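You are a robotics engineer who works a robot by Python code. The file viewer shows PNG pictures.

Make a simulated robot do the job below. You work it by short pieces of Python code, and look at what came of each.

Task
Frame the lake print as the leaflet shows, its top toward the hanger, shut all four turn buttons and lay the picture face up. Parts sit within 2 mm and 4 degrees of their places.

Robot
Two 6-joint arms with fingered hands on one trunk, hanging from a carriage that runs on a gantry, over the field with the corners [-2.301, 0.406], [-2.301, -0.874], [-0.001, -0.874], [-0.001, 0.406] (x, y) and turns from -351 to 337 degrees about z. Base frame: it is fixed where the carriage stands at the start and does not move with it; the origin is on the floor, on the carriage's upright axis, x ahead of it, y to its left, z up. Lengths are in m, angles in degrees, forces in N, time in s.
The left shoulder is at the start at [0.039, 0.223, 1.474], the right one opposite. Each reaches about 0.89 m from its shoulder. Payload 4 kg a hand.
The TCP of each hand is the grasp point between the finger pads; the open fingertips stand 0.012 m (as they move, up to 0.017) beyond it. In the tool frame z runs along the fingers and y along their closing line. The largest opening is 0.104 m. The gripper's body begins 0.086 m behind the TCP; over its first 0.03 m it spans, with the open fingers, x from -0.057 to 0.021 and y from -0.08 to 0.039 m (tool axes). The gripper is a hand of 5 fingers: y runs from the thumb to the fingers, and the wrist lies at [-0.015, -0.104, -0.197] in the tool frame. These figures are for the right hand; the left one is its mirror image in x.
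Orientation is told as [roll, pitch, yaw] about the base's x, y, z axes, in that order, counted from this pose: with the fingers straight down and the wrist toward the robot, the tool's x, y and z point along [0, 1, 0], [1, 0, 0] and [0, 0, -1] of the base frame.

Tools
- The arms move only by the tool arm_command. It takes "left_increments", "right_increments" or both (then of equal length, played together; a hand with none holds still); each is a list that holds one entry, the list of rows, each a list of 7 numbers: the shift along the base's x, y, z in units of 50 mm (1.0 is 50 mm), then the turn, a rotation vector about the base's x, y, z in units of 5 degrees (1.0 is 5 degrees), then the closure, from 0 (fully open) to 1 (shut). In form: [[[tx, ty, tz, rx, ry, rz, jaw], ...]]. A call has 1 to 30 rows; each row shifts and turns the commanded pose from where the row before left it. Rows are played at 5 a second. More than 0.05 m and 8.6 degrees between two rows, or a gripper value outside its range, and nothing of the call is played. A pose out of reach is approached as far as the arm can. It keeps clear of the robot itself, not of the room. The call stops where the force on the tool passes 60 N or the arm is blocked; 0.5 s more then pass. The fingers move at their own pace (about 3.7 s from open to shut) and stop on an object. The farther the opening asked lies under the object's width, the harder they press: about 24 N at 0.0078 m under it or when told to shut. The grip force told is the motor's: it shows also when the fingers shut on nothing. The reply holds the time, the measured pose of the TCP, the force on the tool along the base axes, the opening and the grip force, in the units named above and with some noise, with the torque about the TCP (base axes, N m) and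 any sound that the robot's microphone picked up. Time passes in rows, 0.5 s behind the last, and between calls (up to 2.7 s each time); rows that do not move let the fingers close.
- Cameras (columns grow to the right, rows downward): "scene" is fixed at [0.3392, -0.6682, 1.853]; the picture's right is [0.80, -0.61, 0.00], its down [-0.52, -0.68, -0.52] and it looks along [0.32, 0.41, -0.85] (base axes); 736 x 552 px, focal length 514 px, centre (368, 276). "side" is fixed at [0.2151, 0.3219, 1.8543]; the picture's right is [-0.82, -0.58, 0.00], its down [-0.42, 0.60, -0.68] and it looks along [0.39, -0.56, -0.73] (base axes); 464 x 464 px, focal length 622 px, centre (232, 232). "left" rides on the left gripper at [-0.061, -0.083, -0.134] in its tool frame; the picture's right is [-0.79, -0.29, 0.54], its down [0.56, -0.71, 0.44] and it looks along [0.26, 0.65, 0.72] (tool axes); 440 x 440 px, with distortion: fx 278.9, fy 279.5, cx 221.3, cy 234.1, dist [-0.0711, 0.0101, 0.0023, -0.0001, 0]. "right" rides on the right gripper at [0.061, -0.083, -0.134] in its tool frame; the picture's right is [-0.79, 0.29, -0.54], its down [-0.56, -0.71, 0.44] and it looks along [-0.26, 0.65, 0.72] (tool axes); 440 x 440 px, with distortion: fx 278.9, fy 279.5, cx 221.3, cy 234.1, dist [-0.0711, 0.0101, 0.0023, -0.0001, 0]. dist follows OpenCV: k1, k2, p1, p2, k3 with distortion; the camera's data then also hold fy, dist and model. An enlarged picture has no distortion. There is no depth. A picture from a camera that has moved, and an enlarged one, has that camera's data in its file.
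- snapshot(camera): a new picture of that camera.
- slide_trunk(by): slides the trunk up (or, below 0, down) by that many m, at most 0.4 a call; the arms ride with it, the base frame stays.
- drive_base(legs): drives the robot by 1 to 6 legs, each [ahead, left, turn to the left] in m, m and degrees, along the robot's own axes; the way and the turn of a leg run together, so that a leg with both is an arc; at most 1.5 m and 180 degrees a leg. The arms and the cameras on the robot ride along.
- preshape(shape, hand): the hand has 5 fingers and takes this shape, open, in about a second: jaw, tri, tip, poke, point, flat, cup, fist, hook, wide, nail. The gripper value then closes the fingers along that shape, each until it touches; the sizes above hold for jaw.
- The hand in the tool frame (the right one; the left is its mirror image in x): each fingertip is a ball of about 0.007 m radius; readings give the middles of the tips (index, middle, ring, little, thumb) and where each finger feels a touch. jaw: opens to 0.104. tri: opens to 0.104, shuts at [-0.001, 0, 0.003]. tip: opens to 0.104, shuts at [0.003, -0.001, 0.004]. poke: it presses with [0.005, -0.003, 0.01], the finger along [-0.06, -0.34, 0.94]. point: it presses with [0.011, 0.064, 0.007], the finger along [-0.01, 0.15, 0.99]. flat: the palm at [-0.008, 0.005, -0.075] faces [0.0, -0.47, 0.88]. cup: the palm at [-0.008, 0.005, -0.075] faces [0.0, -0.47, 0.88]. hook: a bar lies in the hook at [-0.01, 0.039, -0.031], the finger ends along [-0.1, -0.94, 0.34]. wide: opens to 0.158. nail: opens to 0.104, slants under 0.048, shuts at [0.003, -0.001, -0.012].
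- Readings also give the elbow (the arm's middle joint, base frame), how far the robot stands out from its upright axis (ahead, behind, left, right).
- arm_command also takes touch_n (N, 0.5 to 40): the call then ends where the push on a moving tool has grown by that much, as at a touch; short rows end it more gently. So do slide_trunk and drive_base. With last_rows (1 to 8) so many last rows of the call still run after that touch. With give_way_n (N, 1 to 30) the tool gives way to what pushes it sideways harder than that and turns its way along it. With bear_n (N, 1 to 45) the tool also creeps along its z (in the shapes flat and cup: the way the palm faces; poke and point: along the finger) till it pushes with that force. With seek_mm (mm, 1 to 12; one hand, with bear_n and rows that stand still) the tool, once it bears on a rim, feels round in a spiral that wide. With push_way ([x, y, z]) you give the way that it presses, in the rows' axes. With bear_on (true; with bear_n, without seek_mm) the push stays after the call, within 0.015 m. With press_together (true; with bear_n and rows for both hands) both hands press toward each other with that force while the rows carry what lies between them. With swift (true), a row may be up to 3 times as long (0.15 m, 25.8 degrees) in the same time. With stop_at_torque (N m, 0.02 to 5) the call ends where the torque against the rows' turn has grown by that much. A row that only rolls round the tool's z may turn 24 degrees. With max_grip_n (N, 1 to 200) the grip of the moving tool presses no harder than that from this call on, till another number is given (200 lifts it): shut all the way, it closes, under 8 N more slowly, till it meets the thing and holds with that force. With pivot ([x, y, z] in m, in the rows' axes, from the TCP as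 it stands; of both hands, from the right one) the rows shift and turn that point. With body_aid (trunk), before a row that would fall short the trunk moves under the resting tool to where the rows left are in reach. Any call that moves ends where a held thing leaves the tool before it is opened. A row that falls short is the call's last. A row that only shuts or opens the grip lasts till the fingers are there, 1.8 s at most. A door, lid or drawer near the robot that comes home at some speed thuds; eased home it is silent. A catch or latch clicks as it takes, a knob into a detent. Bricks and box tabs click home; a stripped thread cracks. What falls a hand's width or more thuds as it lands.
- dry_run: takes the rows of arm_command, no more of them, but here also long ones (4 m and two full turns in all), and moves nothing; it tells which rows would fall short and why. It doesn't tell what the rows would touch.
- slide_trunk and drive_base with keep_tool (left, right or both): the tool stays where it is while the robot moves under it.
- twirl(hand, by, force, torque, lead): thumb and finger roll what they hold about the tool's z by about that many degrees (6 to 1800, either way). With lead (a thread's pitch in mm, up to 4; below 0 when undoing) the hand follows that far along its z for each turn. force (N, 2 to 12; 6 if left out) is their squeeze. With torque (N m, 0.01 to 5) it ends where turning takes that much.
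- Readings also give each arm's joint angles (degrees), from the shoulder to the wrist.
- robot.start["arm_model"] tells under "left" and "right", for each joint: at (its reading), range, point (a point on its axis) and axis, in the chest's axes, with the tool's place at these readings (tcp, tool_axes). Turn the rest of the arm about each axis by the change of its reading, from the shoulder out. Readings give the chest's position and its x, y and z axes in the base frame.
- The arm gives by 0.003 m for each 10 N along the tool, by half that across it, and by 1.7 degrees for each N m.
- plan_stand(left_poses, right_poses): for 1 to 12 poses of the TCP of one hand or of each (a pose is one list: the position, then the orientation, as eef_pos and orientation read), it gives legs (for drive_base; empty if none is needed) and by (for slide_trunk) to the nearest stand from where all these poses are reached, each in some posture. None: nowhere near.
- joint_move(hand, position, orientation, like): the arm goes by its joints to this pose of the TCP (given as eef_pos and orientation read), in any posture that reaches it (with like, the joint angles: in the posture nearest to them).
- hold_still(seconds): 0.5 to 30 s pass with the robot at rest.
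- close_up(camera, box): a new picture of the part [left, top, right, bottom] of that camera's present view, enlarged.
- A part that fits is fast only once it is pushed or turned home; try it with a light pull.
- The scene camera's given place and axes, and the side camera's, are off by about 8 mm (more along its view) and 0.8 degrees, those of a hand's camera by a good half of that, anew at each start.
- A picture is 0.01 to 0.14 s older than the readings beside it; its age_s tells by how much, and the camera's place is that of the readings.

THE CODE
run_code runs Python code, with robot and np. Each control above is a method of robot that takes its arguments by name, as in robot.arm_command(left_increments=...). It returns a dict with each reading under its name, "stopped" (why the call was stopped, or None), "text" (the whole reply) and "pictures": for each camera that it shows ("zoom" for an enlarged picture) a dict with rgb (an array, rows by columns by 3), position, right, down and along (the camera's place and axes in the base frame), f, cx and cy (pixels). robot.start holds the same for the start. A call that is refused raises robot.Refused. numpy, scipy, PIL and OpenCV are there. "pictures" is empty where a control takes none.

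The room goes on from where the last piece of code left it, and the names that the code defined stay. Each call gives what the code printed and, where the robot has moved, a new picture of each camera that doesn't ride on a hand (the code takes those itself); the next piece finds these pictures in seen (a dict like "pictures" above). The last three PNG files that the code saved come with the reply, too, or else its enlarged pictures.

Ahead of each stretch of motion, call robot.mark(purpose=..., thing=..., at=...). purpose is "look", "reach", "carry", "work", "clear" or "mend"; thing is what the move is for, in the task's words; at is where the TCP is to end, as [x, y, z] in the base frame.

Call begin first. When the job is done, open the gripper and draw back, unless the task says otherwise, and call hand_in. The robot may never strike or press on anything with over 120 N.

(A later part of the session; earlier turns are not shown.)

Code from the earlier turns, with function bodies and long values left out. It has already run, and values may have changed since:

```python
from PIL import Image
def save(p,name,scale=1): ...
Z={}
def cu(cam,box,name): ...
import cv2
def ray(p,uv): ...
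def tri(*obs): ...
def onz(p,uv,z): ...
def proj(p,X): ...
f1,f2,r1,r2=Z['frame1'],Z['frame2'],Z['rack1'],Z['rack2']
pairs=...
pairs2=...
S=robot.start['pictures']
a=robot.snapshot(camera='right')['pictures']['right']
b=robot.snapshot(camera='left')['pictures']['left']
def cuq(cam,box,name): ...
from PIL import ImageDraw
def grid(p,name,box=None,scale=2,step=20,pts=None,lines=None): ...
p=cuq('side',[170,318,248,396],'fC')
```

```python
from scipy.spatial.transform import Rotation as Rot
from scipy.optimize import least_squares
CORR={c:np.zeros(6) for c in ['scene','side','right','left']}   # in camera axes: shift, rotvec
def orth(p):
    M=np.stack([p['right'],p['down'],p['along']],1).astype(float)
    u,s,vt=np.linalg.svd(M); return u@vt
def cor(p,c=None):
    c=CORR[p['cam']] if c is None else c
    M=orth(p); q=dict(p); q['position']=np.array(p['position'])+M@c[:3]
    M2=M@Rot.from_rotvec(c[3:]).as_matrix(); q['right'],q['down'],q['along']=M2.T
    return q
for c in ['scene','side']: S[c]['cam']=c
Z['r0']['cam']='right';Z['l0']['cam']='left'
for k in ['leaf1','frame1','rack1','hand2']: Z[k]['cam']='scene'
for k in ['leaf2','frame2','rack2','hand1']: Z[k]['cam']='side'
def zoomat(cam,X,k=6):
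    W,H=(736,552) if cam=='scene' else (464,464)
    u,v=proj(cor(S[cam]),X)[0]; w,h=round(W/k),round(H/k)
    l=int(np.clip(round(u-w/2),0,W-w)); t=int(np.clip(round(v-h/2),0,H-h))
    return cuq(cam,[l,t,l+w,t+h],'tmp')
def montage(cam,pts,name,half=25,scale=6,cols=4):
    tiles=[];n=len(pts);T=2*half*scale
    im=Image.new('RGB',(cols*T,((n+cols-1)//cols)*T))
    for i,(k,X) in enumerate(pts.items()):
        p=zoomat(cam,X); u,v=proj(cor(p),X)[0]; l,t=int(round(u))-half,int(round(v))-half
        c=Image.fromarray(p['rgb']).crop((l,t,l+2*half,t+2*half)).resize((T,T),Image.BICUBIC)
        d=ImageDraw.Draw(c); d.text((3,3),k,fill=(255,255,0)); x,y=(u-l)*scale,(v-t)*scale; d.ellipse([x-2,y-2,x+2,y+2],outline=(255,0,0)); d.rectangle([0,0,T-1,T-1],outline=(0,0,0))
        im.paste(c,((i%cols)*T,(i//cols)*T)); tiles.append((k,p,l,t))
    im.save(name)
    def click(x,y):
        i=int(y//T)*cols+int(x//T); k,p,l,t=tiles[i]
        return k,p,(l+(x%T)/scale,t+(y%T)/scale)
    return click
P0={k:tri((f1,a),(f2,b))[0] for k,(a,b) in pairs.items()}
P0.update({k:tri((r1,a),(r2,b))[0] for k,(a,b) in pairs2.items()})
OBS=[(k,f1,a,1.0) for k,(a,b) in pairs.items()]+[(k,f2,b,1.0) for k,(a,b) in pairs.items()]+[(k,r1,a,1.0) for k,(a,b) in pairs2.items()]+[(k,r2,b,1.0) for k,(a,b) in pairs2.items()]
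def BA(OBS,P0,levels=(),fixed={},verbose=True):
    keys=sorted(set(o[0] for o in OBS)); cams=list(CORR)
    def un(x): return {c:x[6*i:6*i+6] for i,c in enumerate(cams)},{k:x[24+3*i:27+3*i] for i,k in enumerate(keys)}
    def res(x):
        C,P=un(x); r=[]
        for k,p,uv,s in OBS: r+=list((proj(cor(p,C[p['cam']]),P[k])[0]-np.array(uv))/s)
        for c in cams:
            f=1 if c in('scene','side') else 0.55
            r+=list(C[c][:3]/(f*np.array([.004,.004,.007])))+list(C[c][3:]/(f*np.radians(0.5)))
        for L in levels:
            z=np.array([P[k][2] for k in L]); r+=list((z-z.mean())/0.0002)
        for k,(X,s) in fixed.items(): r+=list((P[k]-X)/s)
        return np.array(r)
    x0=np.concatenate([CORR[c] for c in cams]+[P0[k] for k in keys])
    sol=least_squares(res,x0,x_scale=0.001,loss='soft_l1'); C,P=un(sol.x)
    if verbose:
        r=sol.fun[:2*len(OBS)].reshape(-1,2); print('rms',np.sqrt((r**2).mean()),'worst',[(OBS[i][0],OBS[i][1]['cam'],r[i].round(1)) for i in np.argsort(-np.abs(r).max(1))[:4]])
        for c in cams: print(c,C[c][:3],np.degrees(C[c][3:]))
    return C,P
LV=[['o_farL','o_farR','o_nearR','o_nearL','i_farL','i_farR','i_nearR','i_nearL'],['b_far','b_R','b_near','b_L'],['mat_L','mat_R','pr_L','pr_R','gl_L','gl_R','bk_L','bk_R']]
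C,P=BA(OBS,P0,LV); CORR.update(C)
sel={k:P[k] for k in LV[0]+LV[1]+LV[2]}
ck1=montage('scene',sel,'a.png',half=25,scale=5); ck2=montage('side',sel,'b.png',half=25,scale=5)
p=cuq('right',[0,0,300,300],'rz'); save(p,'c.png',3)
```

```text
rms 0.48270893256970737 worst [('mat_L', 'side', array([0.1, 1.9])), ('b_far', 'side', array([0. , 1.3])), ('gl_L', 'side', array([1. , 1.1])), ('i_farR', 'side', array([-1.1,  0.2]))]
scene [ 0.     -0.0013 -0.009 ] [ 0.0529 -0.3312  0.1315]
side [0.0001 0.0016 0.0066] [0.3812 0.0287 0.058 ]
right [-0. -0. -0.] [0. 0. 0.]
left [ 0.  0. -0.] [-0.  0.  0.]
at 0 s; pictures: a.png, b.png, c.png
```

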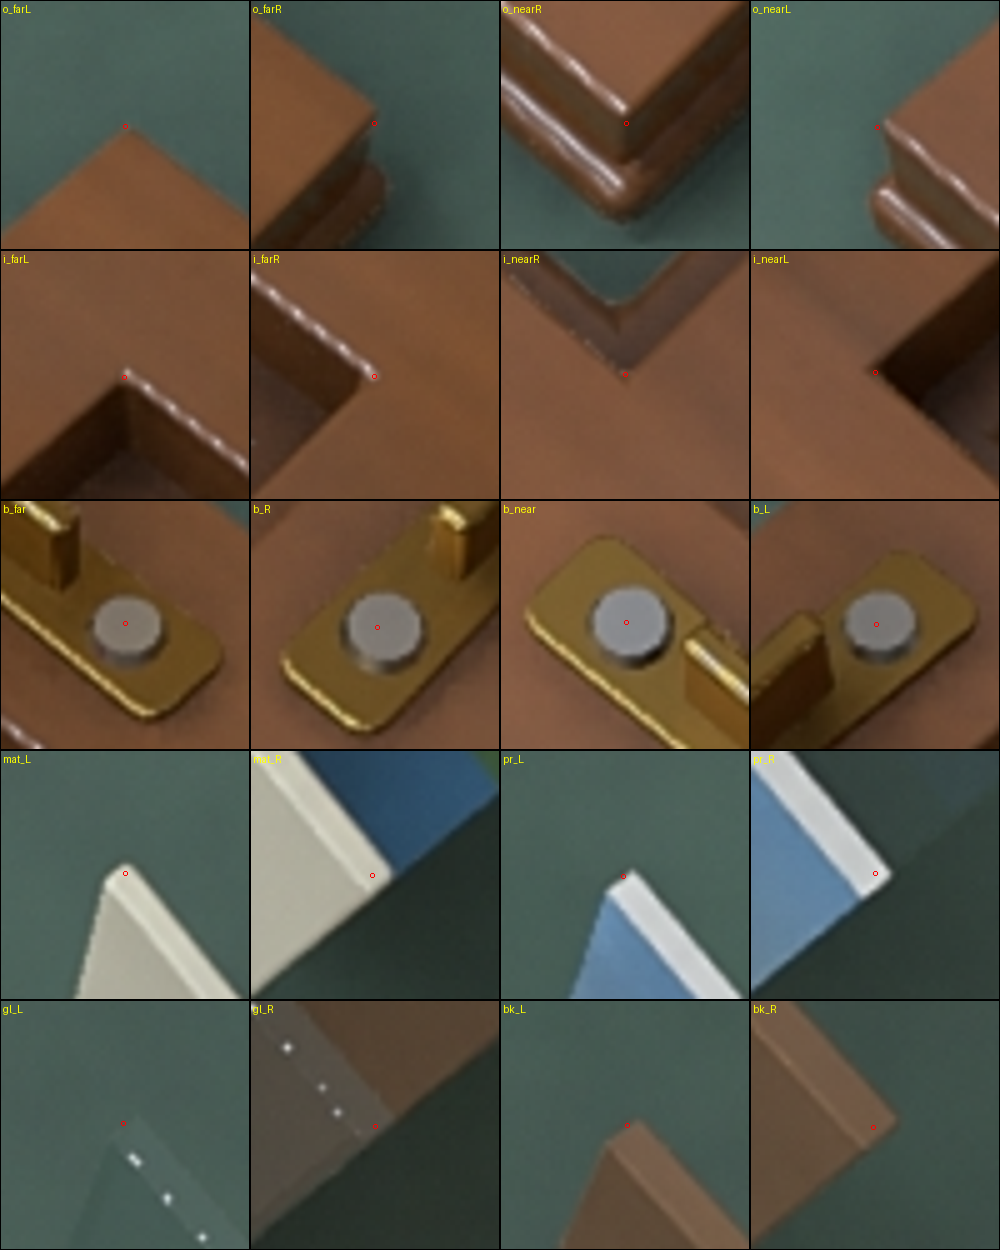

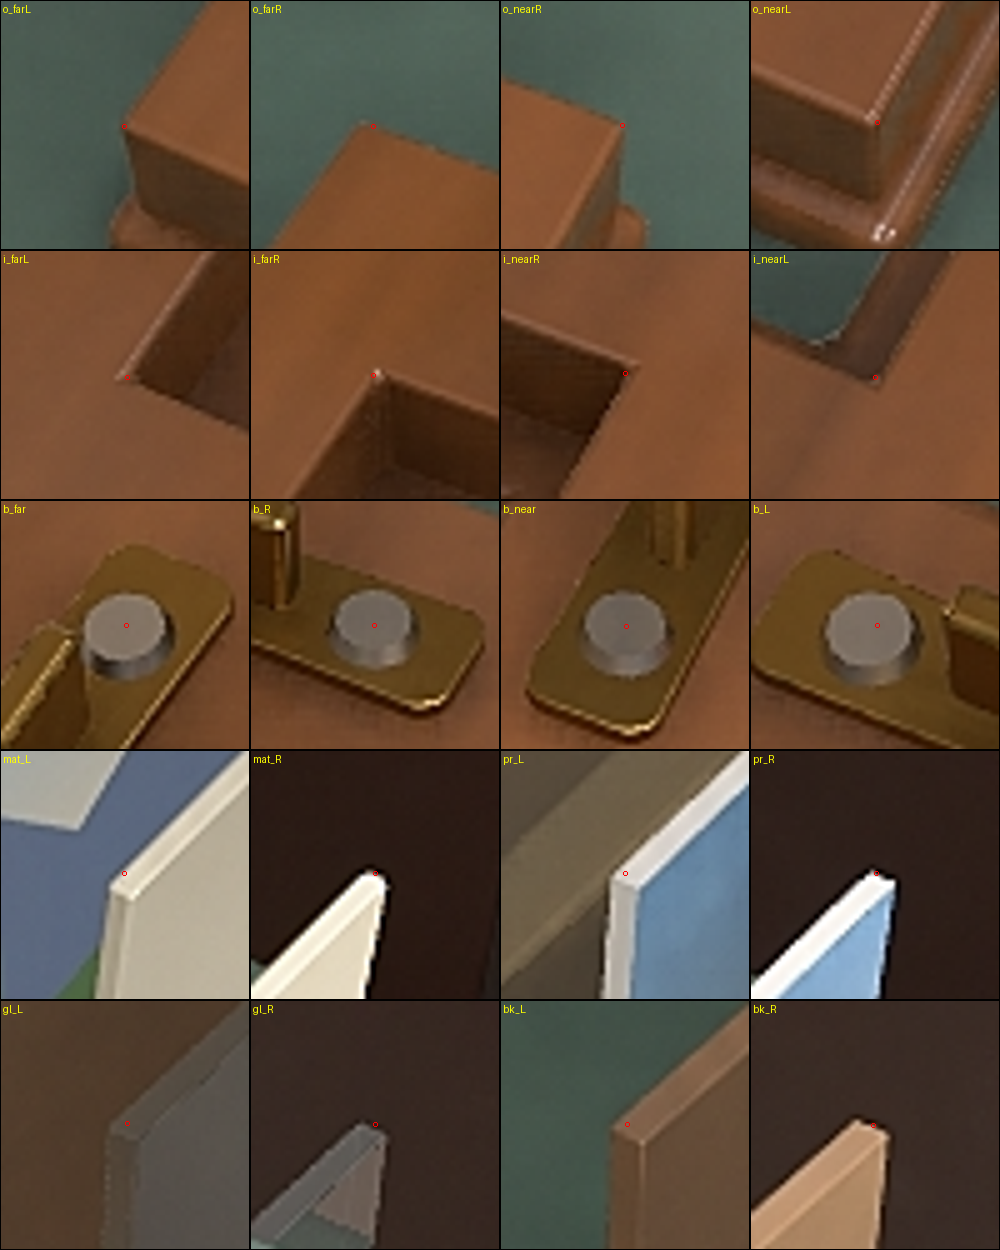

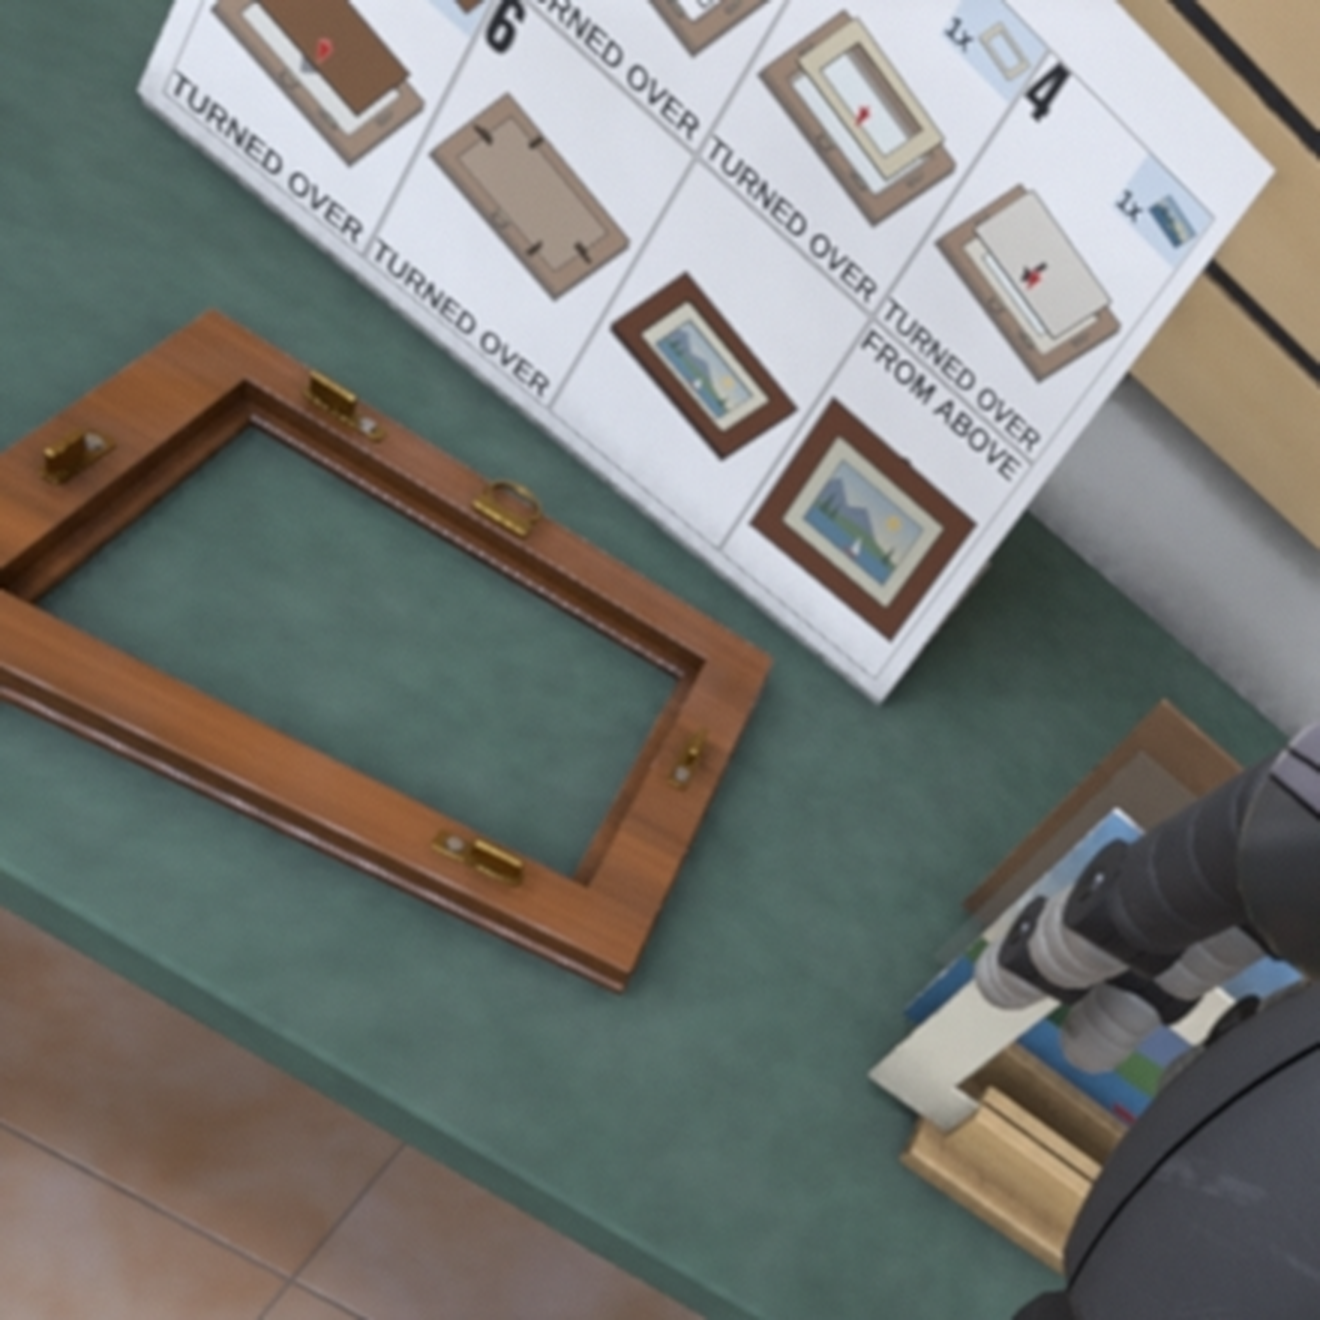

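```python
rz=Z['rz']
c1=[(127,124),(378,110),(626,115),(883,122),(126,376),(370,377),(624,374),(872,370),(128,624),(385,626),(632,619),(881,621),(116,871),(381,886),(620,880),(876,886),(124,1128),(381,1128),(622,1130),(881,1135)]
c2=[(123,126),(364,120),(624,122),(875,122),(124,378),(378,374),(632,368),(876,382),(125,628),(372,622),(625,625),(868,629),(120,889),(379,874),(624,884),(884,876),(122,1133),(375,1128),(627,1135),(873,1127)]
OBS=[(*ck1(*c),0.6) for c in c1]+[(*ck2(*c),0.6) for c in c2]
for k,c in {'o_farL':(212,309),'o_farR':(772,658),'o_nearR':(629,974),'i_farL':(243,379),'i_farR':(706,660),'i_nearR':(587,886),'b_far':(367,424),'b_R':(681,773),'b_near':(455,844),'b_L':(93,440),'bk_L':(1166,700),'pr_L':(1118,808),'gl_L':(1143,751),'leafR':(882,703),'leafT':(1275,172),'leafL':(140,97)}.items():
    OBS.append((k,rz,(c[0]/3,c[1]/3),0.7 if 'leaf' not in k else 1.2))
OBS+=[('leafR',Z['leaf1'],(400,536),1.5),('leafT',Z['leaf1'],(595,293),1.5),('leafL',Z['leaf1'],(147,262),1.5),('leafR',Z['leaf2'],(328,225),1.5),('leafT',Z['leaf2'],(220,14),1.5),('leafL',Z['leaf2'],(75,447),1.5)]
P.update(leafR=np.array([.844,-.4,.839]),leafT=np.array([.99,-.407,1.106]),leafL=np.array([.865,.02,.839]))
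C,P=BA(OBS,P,LV); CORR.update(C)
for k in P: print(k,P[k])
D=lambda a,b: round(float(np.linalg.norm(P[a]-P[b])),4)
print(D('o_farL','o_farR'),D('o_nearL','o_nearR'),D('o_farL','o_nearL'),D('o_farR','o_nearR'))
print(D('i_farL','i_farR'),D('i_nearL','i_nearR'),D('i_farL','i_nearL'),D('i_farR','i_nearR'))
print([D(s+'_L',s+'_R') for s in ['mat','pr','gl','bk']])
fA,fB,fC=cor(Z['fA']),cor(Z['fB']),cor(Z['fC'])
print('fin far end',tri((fA,(577/2,218/2)),(fB,(372/2.5,649/2.5))),'fin far start',tri((fA,(643/2,267/2)),(fB,(438/2.5,549/2.5))))
print('fin L end',tri((fA,(52/2,483/2)),(fC,(254/2.5,606/2.5))))
print('hanger',tri((fA,(824/2,480/2)),(fB,(711/2.5,300/2.5))),tri((fA,(916/2,550/2)),(fB,(798/2.5,176/2.5))))
print('mat bottom',tri((cor(r1),(129,229)),(cor(r2),(200,440))),tri((cor(r1),(355,517)),(cor(r2),(359,270))))
for dz in [0.006,0.008,0.009,0.01,0.012,0.014]: print(dz,proj(fA,P['i_farL']-[0,0,dz])*2,proj(fC,P['o_nearL']-[0,0,dz])*2.5, onz(fA,(467/2,296/2),P['i_farL'][2]-dz))
```

```text
rms 0.3425645429139356 worst [('i_nearR', 'right', array([0.3, 1.6])), ('o_farR', 'right', array([0.9, 0.3])), ('i_farR', 'right', array([ 0.8, -0.3])), ('leafR', 'side', array([-0.8, -0.8]))]
scene [ 0.0009 -0.0033 -0.0053] [ 0.1124 -0.4354  0.1221]
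side [-0.0008  0.0006  0.0102] [ 0.3297 -0.0367  0.0521]
right [-0.0003  0.0008 -0.0011] [ 0.5632 -0.0544  0.3187]
left [0. 0. 0.] [-0.  0. -0.]
b_L [ 0.6562 -0.1212  0.8717]
b_R [ 0.6932 -0.3449  0.8717]
b_far [ 0.7519 -0.1601  0.8717]
b_near [ 0.5966 -0.3012  0.8717]
bk_L [ 0.739 -0.482  1.015]
bk_R [ 0.7317 -0.6827  1.015 ]
gl_L [ 0.6994 -0.4807  1.015 ]
gl_R [ 0.6922 -0.6813  1.015 ]
i_farL [ 0.7334 -0.1204  0.8684]
i_farR [ 0.7665 -0.3207  0.8684]
i_nearL [ 0.5827 -0.1455  0.8684]
i_nearR [ 0.6158 -0.3455  0.8685]
leafL [0.8548 0.0187 0.8564]
leafR [ 0.8398 -0.3969  0.8546]
leafT [ 0.9858 -0.4028  1.1145]
mat_L [ 0.6177 -0.4777  1.015 ]
mat_R [ 0.6104 -0.6785  1.015 ]
o_farL [ 0.7549 -0.09    0.8684]
o_farR [ 0.7967 -0.3426  0.8685]
o_nearL [ 0.5523 -0.1237  0.8684]
o_nearR [ 0.5942 -0.3761  0.8684]
pr_L [ 0.6599 -0.479   1.015 ]
pr_R [ 0.6526 -0.6801  1.0151]
0.2561 0.2558 0.2053 0.2052
0.2031 0.2028 0.1529 0.1527
[0.2009, 0.2012, 0.2007, 0.2008]
fin far end (array([ 0.7479, -0.1372,  0.8793]), [0.0001, 0.0001]) fin far start (array([ 0.7511, -0.1538,  0.8791]), [0.0001, 0.0001])
fin L end (array([ 0.6331, -0.1251,  0.8794]), [0.0001, 0.0001])
hanger (array([ 0.7521, -0.2087,  0.8713]), [0.0001, 0.0001]) (array([ 0.756 , -0.2313,  0.8713]), [0.0001, 0.0001])
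mat bottom (array([ 0.6195, -0.478 ,  0.8648]), [0.0003, 0.0003]) (array([ 0.6131, -0.6785,  0.8632]), [0.0001, 0.0001])
0.006 [[465.4717 248.1036]] [[ 790.7721 1032.5753]] [ 0.7269 -0.1295  0.8624]
0.008 [[465.619  253.8406]] [[ 790.9647 1041.0816]] [ 0.7277 -0.1284  0.8604]
0.009 [[465.6925 256.703 ]] [[ 791.0608 1045.3264]] [ 0.7281 -0.1279  0.8594]
0.01 [[465.766  259.5614]] [[ 791.1568 1049.5655]] [ 0.7285 -0.1274  0.8584]
0.012 [[465.9125 265.266 ]] [[ 791.3484 1058.0268]] [ 0.7293 -0.1263  0.8564]
0.014 [[466.0585 270.9545]] [[ 791.5395 1066.4658]] [ 0.73   -0.1252  0.8544]
at 0 s; pictures: none, as the robot has not moved
```

```python
R0=np.array([[0,1,0],[1,0,0],[0,0,-1.]]).T
def Rof(rpy): return Rot.from_euler('xyz',rpy,degrees=True).as_matrix()@R0
def rpyof(R): return Rot.from_matrix(R@R0.T).as_euler('xyz',degrees=True)
last=robot.start
def pose(h,r=None):
    r=r or last; return np.array(r[h+'_eef_pos'],float),Rof(r[h+'_orientation'])
def tips(h,r=None):
    r=r or last; p,R=pose(h,r); return p+np.array(r[h+'_fingertips'])@R.T
def overlay(p,balls=(),lines=(),scale=2,rad=0.007,box=None):
    q=cor(p); im=Image.fromarray(p['rgb'])
    if box is None: box=(0,0,im.width,im.height)
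    box=[int(b) for b in box]; o=np.array(box[:2])
    im=im.crop(box); im=im.resize((int(im.width*scale),int(im.height*scale)),Image.BICUBIC); d=ImageDraw.Draw(im)
    for X in balls:
        x,y=(proj(q,X)[0]-o)*scale; r=rad*q['f']/((X-q['position'])@q['along'])*scale
        if r>0: d.ellipse([x-r,y-r,x+r,y+r],outline=(255,0,0)); d.point((x,y),fill=(255,0,0))
    for L in lines:
        d.line([tuple(t) for t in (proj(q,np.array(L))-o)*scale],fill=(0,255,255))
    return im
def cat(ims,name,vert=False):
    if vert:
        im=Image.new('RGB',(max(i.width for i in ims),sum(i.height for i in ims)));y=0
        for i in ims: im.paste(i,(0,y)); y+=i.height
    else:
        im=Image.new('RGB',(sum(i.width for i in ims),max(i.height for i in ims)));x=0
        for i in ims: im.paste(i,(x,0)); x+=i.width
    if name: im.save(name)
    return im
tR,tL=tips('right'),tips('left')
h1=zoomat('side',tR[[0,4]].mean(0),4);h2=zoomat('scene',tL[[1,4]].mean(0));h3=zoomat('scene',tR[:4].mean(0))
cat([overlay(h1,tR),overlay(h3,tR,box=(200,100,500,450),scale=2)],'a.png'); overlay(h2,tL).save('b.png')
cat([overlay(Z['l0'],tL),overlay(Z['r0'],tR)],'c.png')
```

```text
at 0 s; pictures: a.png, b.png, c.png
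```

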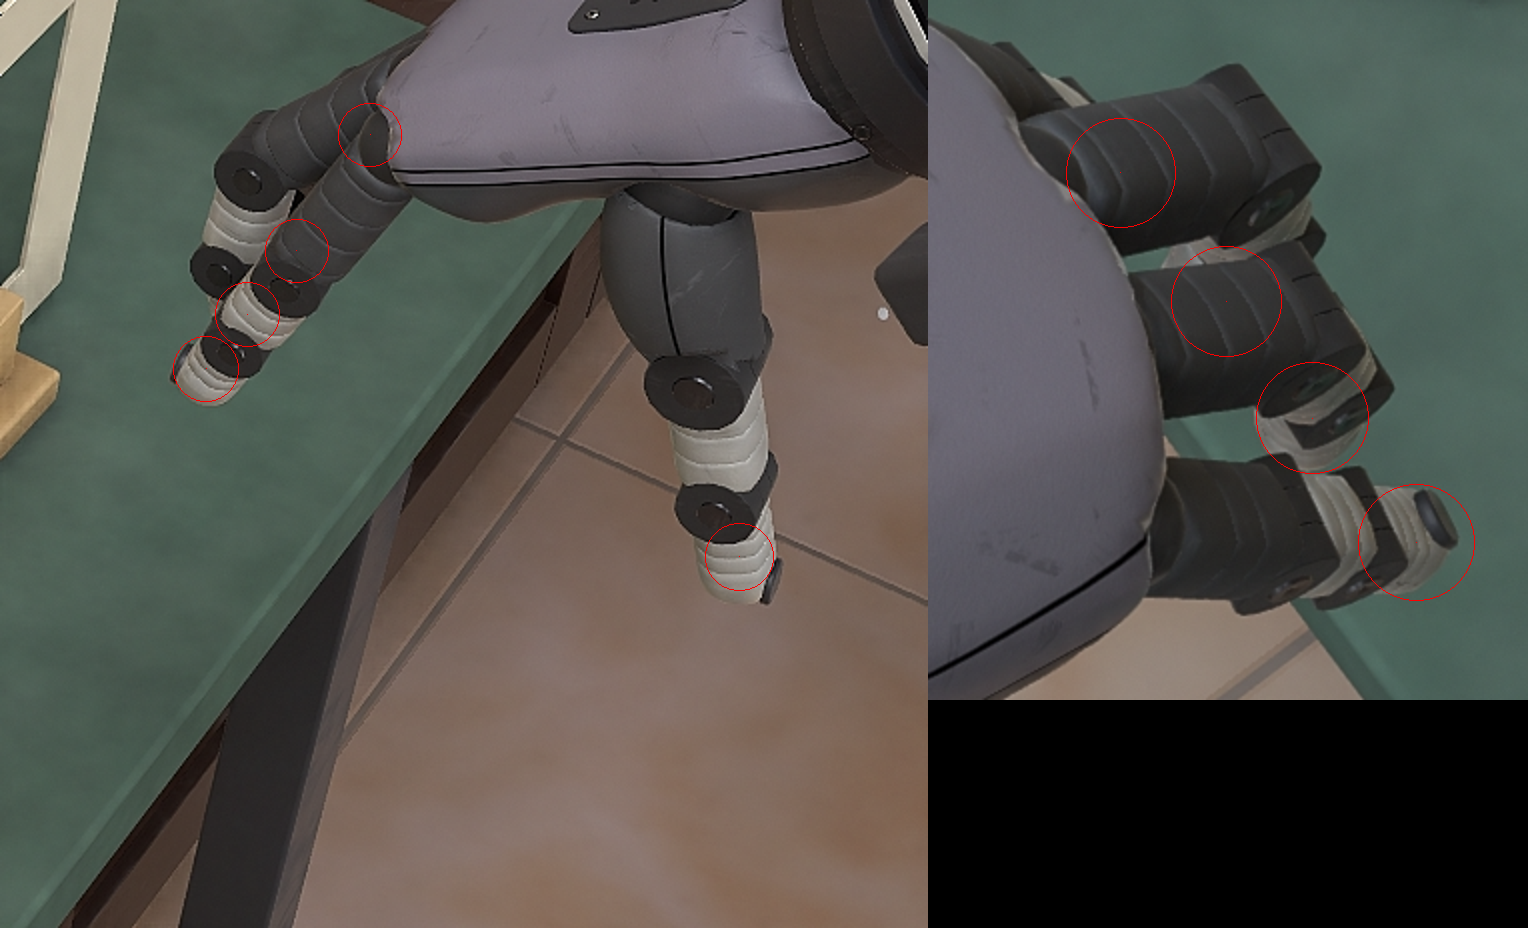

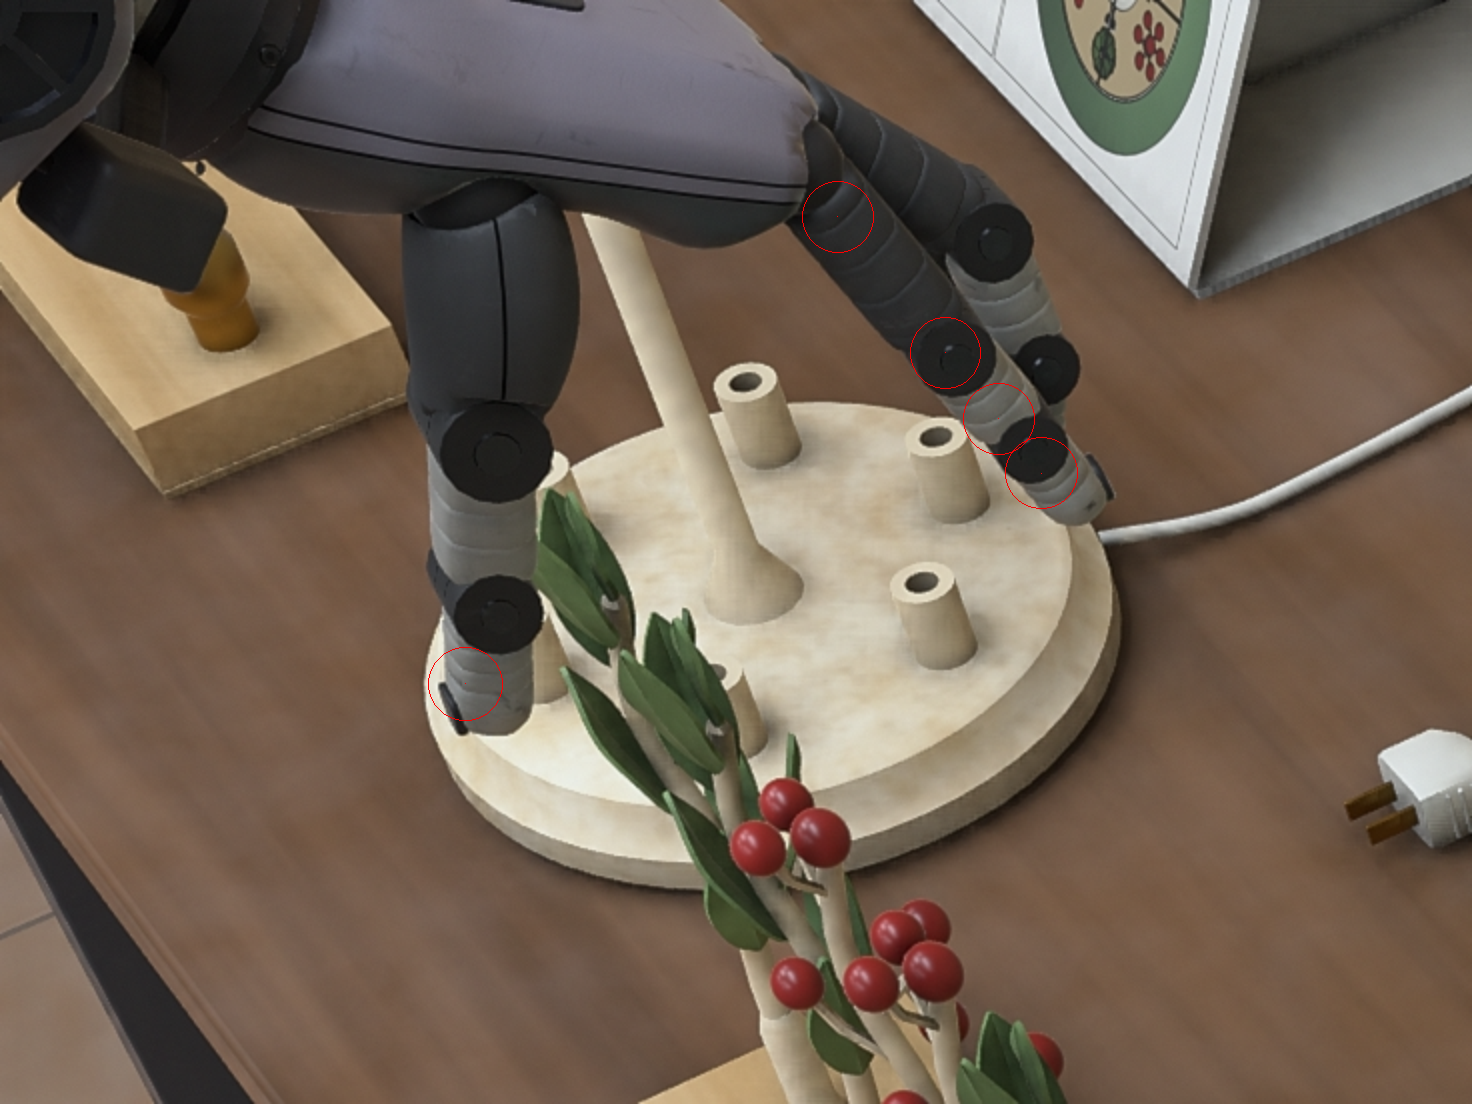

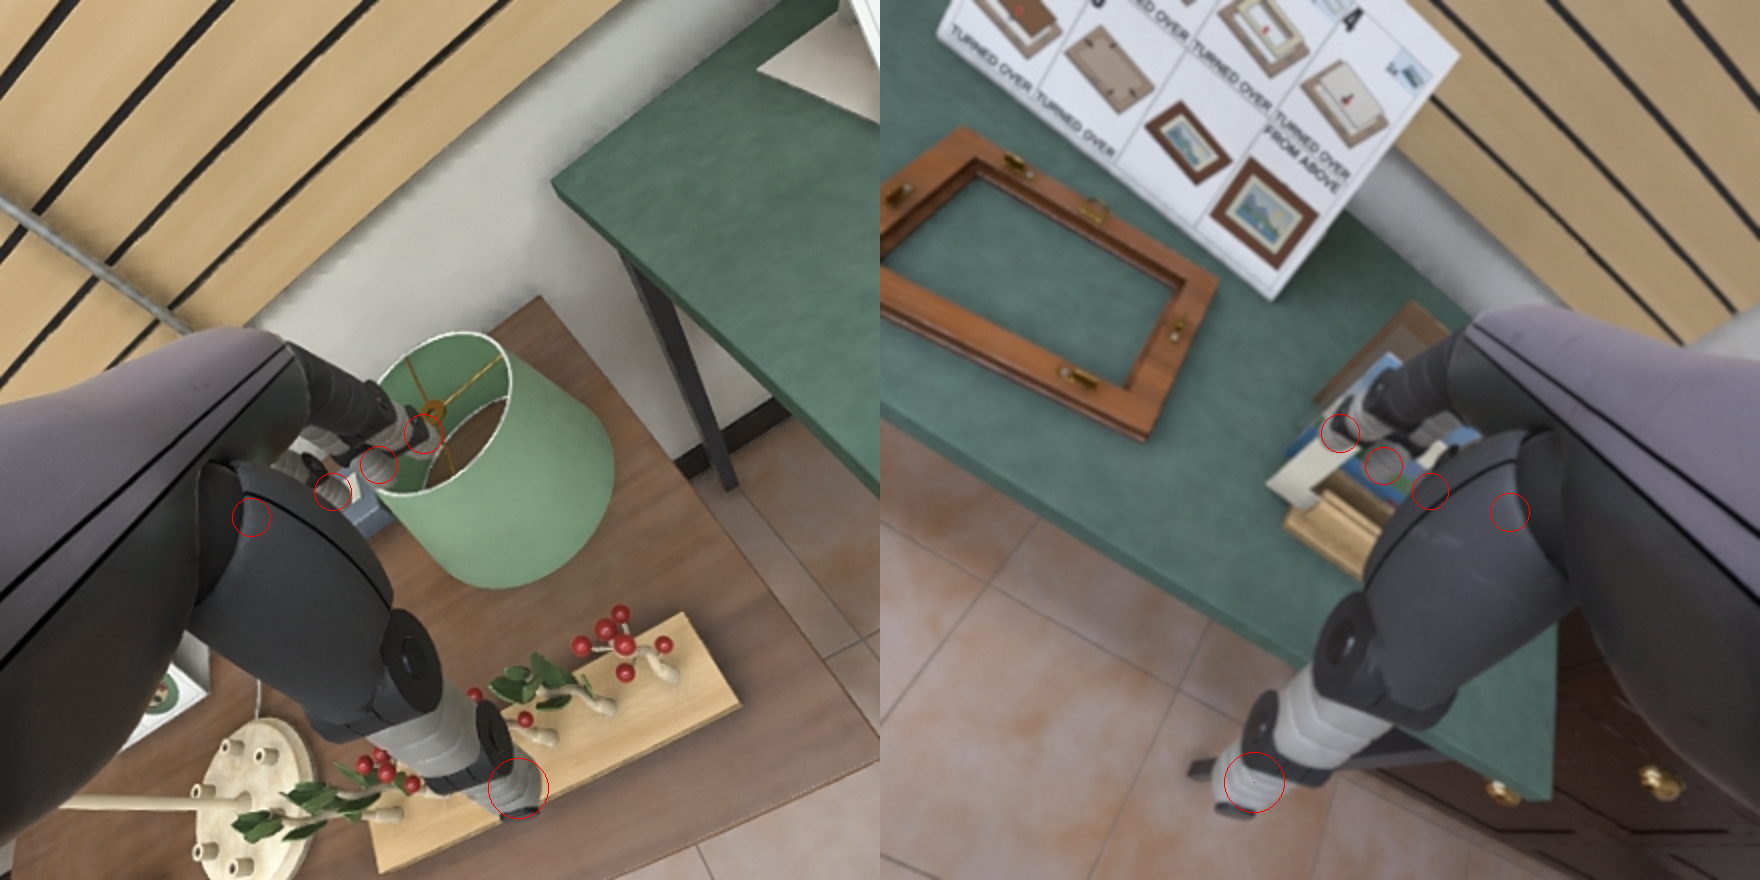

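```python
FIX={'tRi':(tR[0],0.001),'tRm':(tR[1],0.001),'tRt':(tR[4],0.001),'tLi':(tL[0],0.001),'tLm':(tL[1],0.001),'tLt':(tL[4],0.001)}
for k in FIX: P[k]=FIX[k][0]
OBS+=[('tRi',h1,(103.5,186.5),1.5),('tRt',h1,(368.5,284),2),('tRi',h3,(436,370.5),2.5),('tRm',h3,(390,307.5),2.5),('tLi',h2,(537,245),2),('tLt',h2,(245.5,347.5),2),
('tRi',Z['r0'],(228.5,215.5),1),('tRm',Z['r0'],(252.5,230),1),('tRt',Z['r0'],(182.5,391.5),1.5),('tLi',Z['l0'],(210,220),1),('tLm',Z['l0'],(188,235),1),('tLt',Z['l0'],(255.5,395),1.5),
('tabL',Z['l0'],(276,90),1),('tabL',Z['leaf1'],(219,60),1.5)]
P['tabL']=tri((cor(Z['l0']),(276,90)),(cor(Z['leaf1']),(219,60)))[0]
C,P=BA(OBS,P,LV,FIX); CORR.update(C)
for k in P: print(k,P[k])
print(D('i_farL','i_farR'),D('i_farL','i_nearL'),[D(s+'_L',s+'_R') for s in ['mat','pr','gl','bk']])
zt=P['o_farL'][2]-0.015
for uv in [(213,207),(300,326),(465,552)]: print('edge scene',onz(cor(S['scene']),uv,zt))
for uv in [(0,231),(224,529)]: print('edge f1',onz(cor(f1),uv,zt))
for uv in [(343,464),(464,283)]: print('edge f2',onz(cor(f2),uv,zt))
# arm model
AM=robot.start['arm_model']; JI=[0,1,3,4,5,6]
def rodr(a,t):
    K=np.array([[0,-a[2],a[1]],[a[2],0,-a[0]],[-a[1],a[0],0]]); return np.eye(3)+np.sin(t)*K+(1-np.cos(t))*K@K
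AMc={h:dict(at=np.array(AM[h]['at']),pt=np.array(AM[h]['point']),ax=[np.array(a)/max(np.linalg.norm(a),1e-9) for a in AM[h]['axis']],tcp=np.array(AM[h]['tcp']),R=np.array(AM[h]['tool_axes']).T,rg=np.array(AM[h]['range'])[JI]) for h in AM}
def fk(h,q):
    m=AMc[h];R=np.eye(3);t=np.zeros(3);pts=[];axs=[]
    for qq,j in zip(q,JI):
        pts.append(R@m['pt'][j]+t);axs.append(R@m['ax'][j])
        Rj=rodr(m['ax'][j],np.radians(qq-m['at'][j])); t=t+R@(m['pt'][j]-Rj@m['pt'][j]); R=R@Rj
    return R@m['tcp']+t,R@m['R'],np.array(pts),np.array(axs)
def Rz(a): return Rot.from_euler('z',a,degrees=True).as_matrix()
def Ry(a): return Rot.from_euler('y',a,degrees=True).as_matrix()
def Rx(a): return Rot.from_euler('x',a,degrees=True).as_matrix()
def ik(h,p,R,ch,q0,it=60):
    # ch=(x,y,z,heading)
    Rc=Rz(ch[3]);pc=Rc.T@(np.array(p)-np.array(ch[:3]));Rt=Rc.T@R;q=np.array(q0,float);rg=AMc[h]['rg']
    for i in range(it):
        x,Rr,pts,axs=fk(h,q); e=np.concatenate([pc-x,0.2*Rot.from_matrix(Rt@Rr.T).as_rotvec()])
        if np.linalg.norm(e)<1e-4: break
        J=np.vstack([np.cross(axs,x-pts).T,0.2*axs.T])
        dq=np.degrees(J.T@np.linalg.solve(J@J.T+1e-4*np.eye(6),e)); dq*=min(1,20/np.abs(dq).max())
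        q=np.clip(q+dq,rg[:,0],rg[:,1])
    return q,np.linalg.norm(e),pts@Rc.T+np.array(ch[:3])
def qof(h,r=None): return np.array((r or last)[h+'_joint angles'])[JI]
def chest(r=None):
    r=r or last; return (*r['chest position'],r['robot x, y, heading'][2])
def allik(h,p,R,ch,n=25):
    rs=np.random.RandomState(0);out=[];rg=AMc[h]['rg']
    for i in range(n):
        q,e,pts=ik(h,p,R,ch,rs.uniform(rg[:,0],rg[:,1]))
        if e<1e-3 and not any(np.abs(q-o[0]).max()<3 for o in out): out.append((q.round(0),pts[2].round(3),pts[4].round(3)))
    return out
for h in ['left','right']:
    print(ik(h,*pose(h),chest(),qof(h)))
    for e in [2,20,40,90,144]:
        x,Rr,pts,axs=fk(h,[0,0,e,0,0,0]); print(e,pts[2],pts[4],np.linalg.norm(pts[4]-pts[1]),x)
```

```text
rms 5.740529762404179 worst [('tRi', 'scene', array([-38.7, -56.2])), ('tRi', 'right', array([ 4.3, 11.2])), ('tRm', 'right', array([ 0.1, 10.7])), ('tRm', 'scene', array([-0.1, -6.9]))]
scene [-0.0088 -0.0109  0.0048] [ 0.0789 -0.4484  0.1416]
side [ 0.0016 -0.0007  0.0194] [0.3711 0.0048 0.0402]
right [-0.0002 -0.0028 -0.0084] [ 1.1195 -0.2507  0.297 ]
left [ 0.001  -0.0013 -0.0018] [0.0676 0.09   0.0504]
b_L [ 0.6477 -0.119   0.8896]
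b_R [ 0.6838 -0.3374  0.8895]
b_far [ 0.7411 -0.1569  0.8896]
b_near [ 0.5895 -0.2948  0.8896]
bk_L [ 0.7286 -0.4714  1.0295]
bk_R [ 0.7215 -0.6675  1.0295]
gl_L [ 0.6899 -0.4701  1.0294]
gl_R [ 0.683  -0.6661  1.0295]
i_farL [ 0.7231 -0.1182  0.8864]
i_farR [ 0.7553 -0.3139  0.8864]
i_nearL [ 0.5759 -0.1426  0.8864]
i_nearR [ 0.6082 -0.3381  0.8865]
leafL [0.8404 0.0181 0.8765]
leafR [ 0.8268 -0.3881  0.8734]
leafT [ 0.9694 -0.3939  1.1273]
mat_L [ 0.6102 -0.4671  1.0295]
mat_R [ 0.6031 -0.6633  1.0295]
o_farL [ 0.744  -0.0885  0.8865]
o_farR [ 0.7848 -0.3353  0.8865]
o_nearL [ 0.5463 -0.1214  0.8864]
o_nearR [ 0.5871 -0.3679  0.8865]
pr_L [ 0.6514 -0.4684  1.0295]
pr_R [ 0.6442 -0.6649  1.0296]
tLi [0.6503 0.4141 1.0941]
tLm [0.6519 0.4356 1.0936]
tLt [0.5342 0.425  1.0949]
tRi [ 0.4819 -0.4418  1.0932]
tRm [ 0.4828 -0.4618  1.0926]
tRt [ 0.365  -0.4501  1.0959]
tabL [1.118  0.2359 0.855 ]
0.1983 0.1492 [0.1963, 0.1966, 0.1961, 0.1962]
edge scene [0.5142 0.219  0.8715]
edge scene [ 0.5068 -0.1808  0.8715]
edge scene [ 0.4969 -0.7031  0.8715]
edge f1 [ 0.5055 -0.0687  0.8715]
edge f1 [ 0.5041 -0.3116  0.8715]
edge f2 [ 0.498  -0.1156  0.8715]
edge f2 [ 0.5068 -0.2769  0.8715]
(array([ 23.608 ,  23.9707,  89.3891,  23.9095, -75.9519,  -0.0627]), np.float64(4.968775832198704e-06), array([[0.0394, 0.153 , 1.4744],
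       [0.0394, 0.2236, 1.4744],
       [0.1931, 0.3634, 1.1984],
       [0.2948, 0.3761, 1.2117],
       [0.4878, 0.4396, 1.2938],
       [0.521 , 0.4397, 1.25  ]]))
2 [ 0.0703  0.223  -0.3442] [ 0.0509  0.2855 -0.6539] 0.65698882080204 [ 0.0233  0.2706 -0.8753]
20 [ 0.0703  0.223  -0.3442] [ 0.1476  0.2855 -0.6448] 0.6566459651070062 [ 0.1897  0.2706 -0.8639]
40 [ 0.0703  0.223  -0.3442] [ 0.2457  0.2855 -0.6002] 0.6375449439571312 [ 0.3603  0.2706 -0.7917]
90 [ 0.0703  0.223  -0.3442] [ 0.3792  0.2855 -0.3744] 0.5090231946371794 [ 0.5995  0.2706 -0.4097]
144 [ 0.0703  0.223  -0.3442] [ 0.2763  0.2855 -0.112 ] 0.2688692160324613 [0.4344 0.2706 0.0455]
(array([-24.6712,  67.231 , 120.9642,  35.6071, -48.6826,  39.0522]), np.float64(2.1781543066616504e-05), array([[ 0.0394, -0.1517,  1.4744],
       [ 0.0394, -0.2224,  1.4744],
       [ 0.0113, -0.5396,  1.3407],
       [ 0.1065, -0.5167,  1.3076],
       [ 0.3192, -0.4656,  1.2942],
       [ 0.3522, -0.4656,  1.2503]]))
2 [ 0.0703 -0.223  -0.3441] [ 0.0508 -0.2855 -0.6538] 0.6568918064231903 [ 0.0232 -0.2704 -0.8752]
20 [ 0.0703 -0.223  -0.3441] [ 0.1475 -0.2855 -0.6447] 0.6565667169114141 [ 0.1896 -0.2704 -0.8638]
40 [ 0.0703 -0.223  -0.3441] [ 0.2456 -0.2855 -0.6002] 0.637487717270365 [ 0.3601 -0.2704 -0.7916]
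90 [ 0.0703 -0.223  -0.3441] [ 0.3792 -0.2855 -0.3744] 0.5090269175216503 [ 0.5994 -0.2705 -0.4097]
144 [ 0.0703 -0.223  -0.3441] [ 0.2764 -0.2855 -0.112 ] 0.26893546086029757 [ 0.4344 -0.2705  0.0454]
at 0 s; pictures: none, as the robot has not moved
```

```python
OBS=[o for o in OBS if o[1] is not h3]+[('tRl',h3,(436,370.5),2.5),('tRr',h3,(390,307.5),2.5)]
FIX.update(tRl=(tR[3],0.001),tRr=(tR[2],0.001)); P.update(tRl=tR[3],tRr=tR[2])
C,P=BA(OBS,P,LV,FIX); CORR.update(C)
for k in P: print(k,P[k])
print(D('i_farL','i_farR'),D('i_farL','i_nearL'),[D(s+'_L',s+'_R') for s in ['mat','pr','gl','bk']])
zt=P['o_farL'][2]-0.015
for uv in [(213,207),(300,326),(465,552)]: print('edge scene',onz(cor(S['scene']),uv,zt))
for uv in [(0,231),(224,529)]: print('edge f1',onz(cor(f1),uv,zt))
for uv in [(343,464),(464,283)]: print('edge f2',onz(cor(f2),uv,zt))
a=zoomat('side',np.array([0.5,-0.15,0.82]),2.5);b=zoomat('scene',np.array([0.5,0.0,0.83]),3)
cat([overlay(a,scale=1.5),overlay(b,scale=1.3)],'a.png')
```

```text
rms 0.3387576216095616 worst [('i_nearR', 'right', array([0.2, 1.5])), ('tLi', 'scene', array([-1. , -0.3])), ('o_farR', 'right', array([0.9, 0.4])), ('leafR', 'side', array([-0.8, -0.8]))]
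scene [ 0.0035 -0.0043 -0.0114] [ 0.1266 -0.5877 -0.0941]
side [0.0007 0.0007 0.0021] [ 0.3176 -0.1952 -0.1407]
right [ 0.0009  0.0022 -0.0015] [ 0.8129 -0.1817  0.1537]
left [ 0.0014 -0.0014 -0.0026] [ 0.11    0.0382 -0.0143]
b_L [ 0.6565 -0.1188  0.8703]
b_R [ 0.6948 -0.3439  0.8702]
b_far [ 0.7531 -0.1574  0.8703]
b_near [ 0.5973 -0.3004  0.8703]
bk_L [ 0.7416 -0.4819  1.0146]
bk_R [ 0.7352 -0.6841  1.0145]
gl_L [ 0.7017 -0.4808  1.0145]
gl_R [ 0.6954 -0.6829  1.0146]
i_farL [ 0.7343 -0.1175  0.8669]
i_farR [ 0.7685 -0.3192  0.8669]
i_nearL [ 0.5826 -0.1435  0.867 ]
i_nearR [ 0.6168 -0.3449  0.867 ]
leafL [0.8558 0.0231 0.8551]
leafR [ 0.8427 -0.3956  0.8531]
leafT [ 0.9898 -0.401   1.1149]
mat_L [ 0.6194 -0.4781  1.0146]
mat_R [ 0.613  -0.6804  1.0145]
o_farL [ 0.7558 -0.0869  0.867 ]
o_farR [ 0.799  -0.3412  0.867 ]
o_nearL [ 0.5519 -0.1218  0.867 ]
o_nearR [ 0.5952 -0.3758  0.867 ]
pr_L [ 0.6619 -0.4792  1.0146]
pr_R [ 0.6554 -0.6819  1.0146]
tLi [0.6509 0.4139 1.0938]
tLm [0.652  0.4355 1.0936]
tLt [0.534  0.4249 1.0944]
tRi [ 0.4817 -0.4393  1.0938]
tRl [ 0.4784 -0.5051  1.1151]
tRm [ 0.4837 -0.4611  1.0936]
tRr [ 0.4818 -0.4813  1.0974]
tRt [ 0.364  -0.451   1.0952]
tabL [1.1265 0.2343 0.8518]
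0.2046 0.154 [0.2024, 0.2027, 0.2022, 0.2023]
edge scene [0.5171 0.2289 0.852 ]
edge scene [ 0.5115 -0.1834  0.852 ]
edge scene [ 0.5038 -0.7218  0.852 ]
edge f1 [ 0.5095 -0.0679  0.852 ]
edge f1 [ 0.5093 -0.3183  0.852 ]
edge f2 [ 0.5019 -0.1158  0.852 ]
edge f2 [ 0.5117 -0.2821  0.852 ]
at 0 s; pictures: a.png
```

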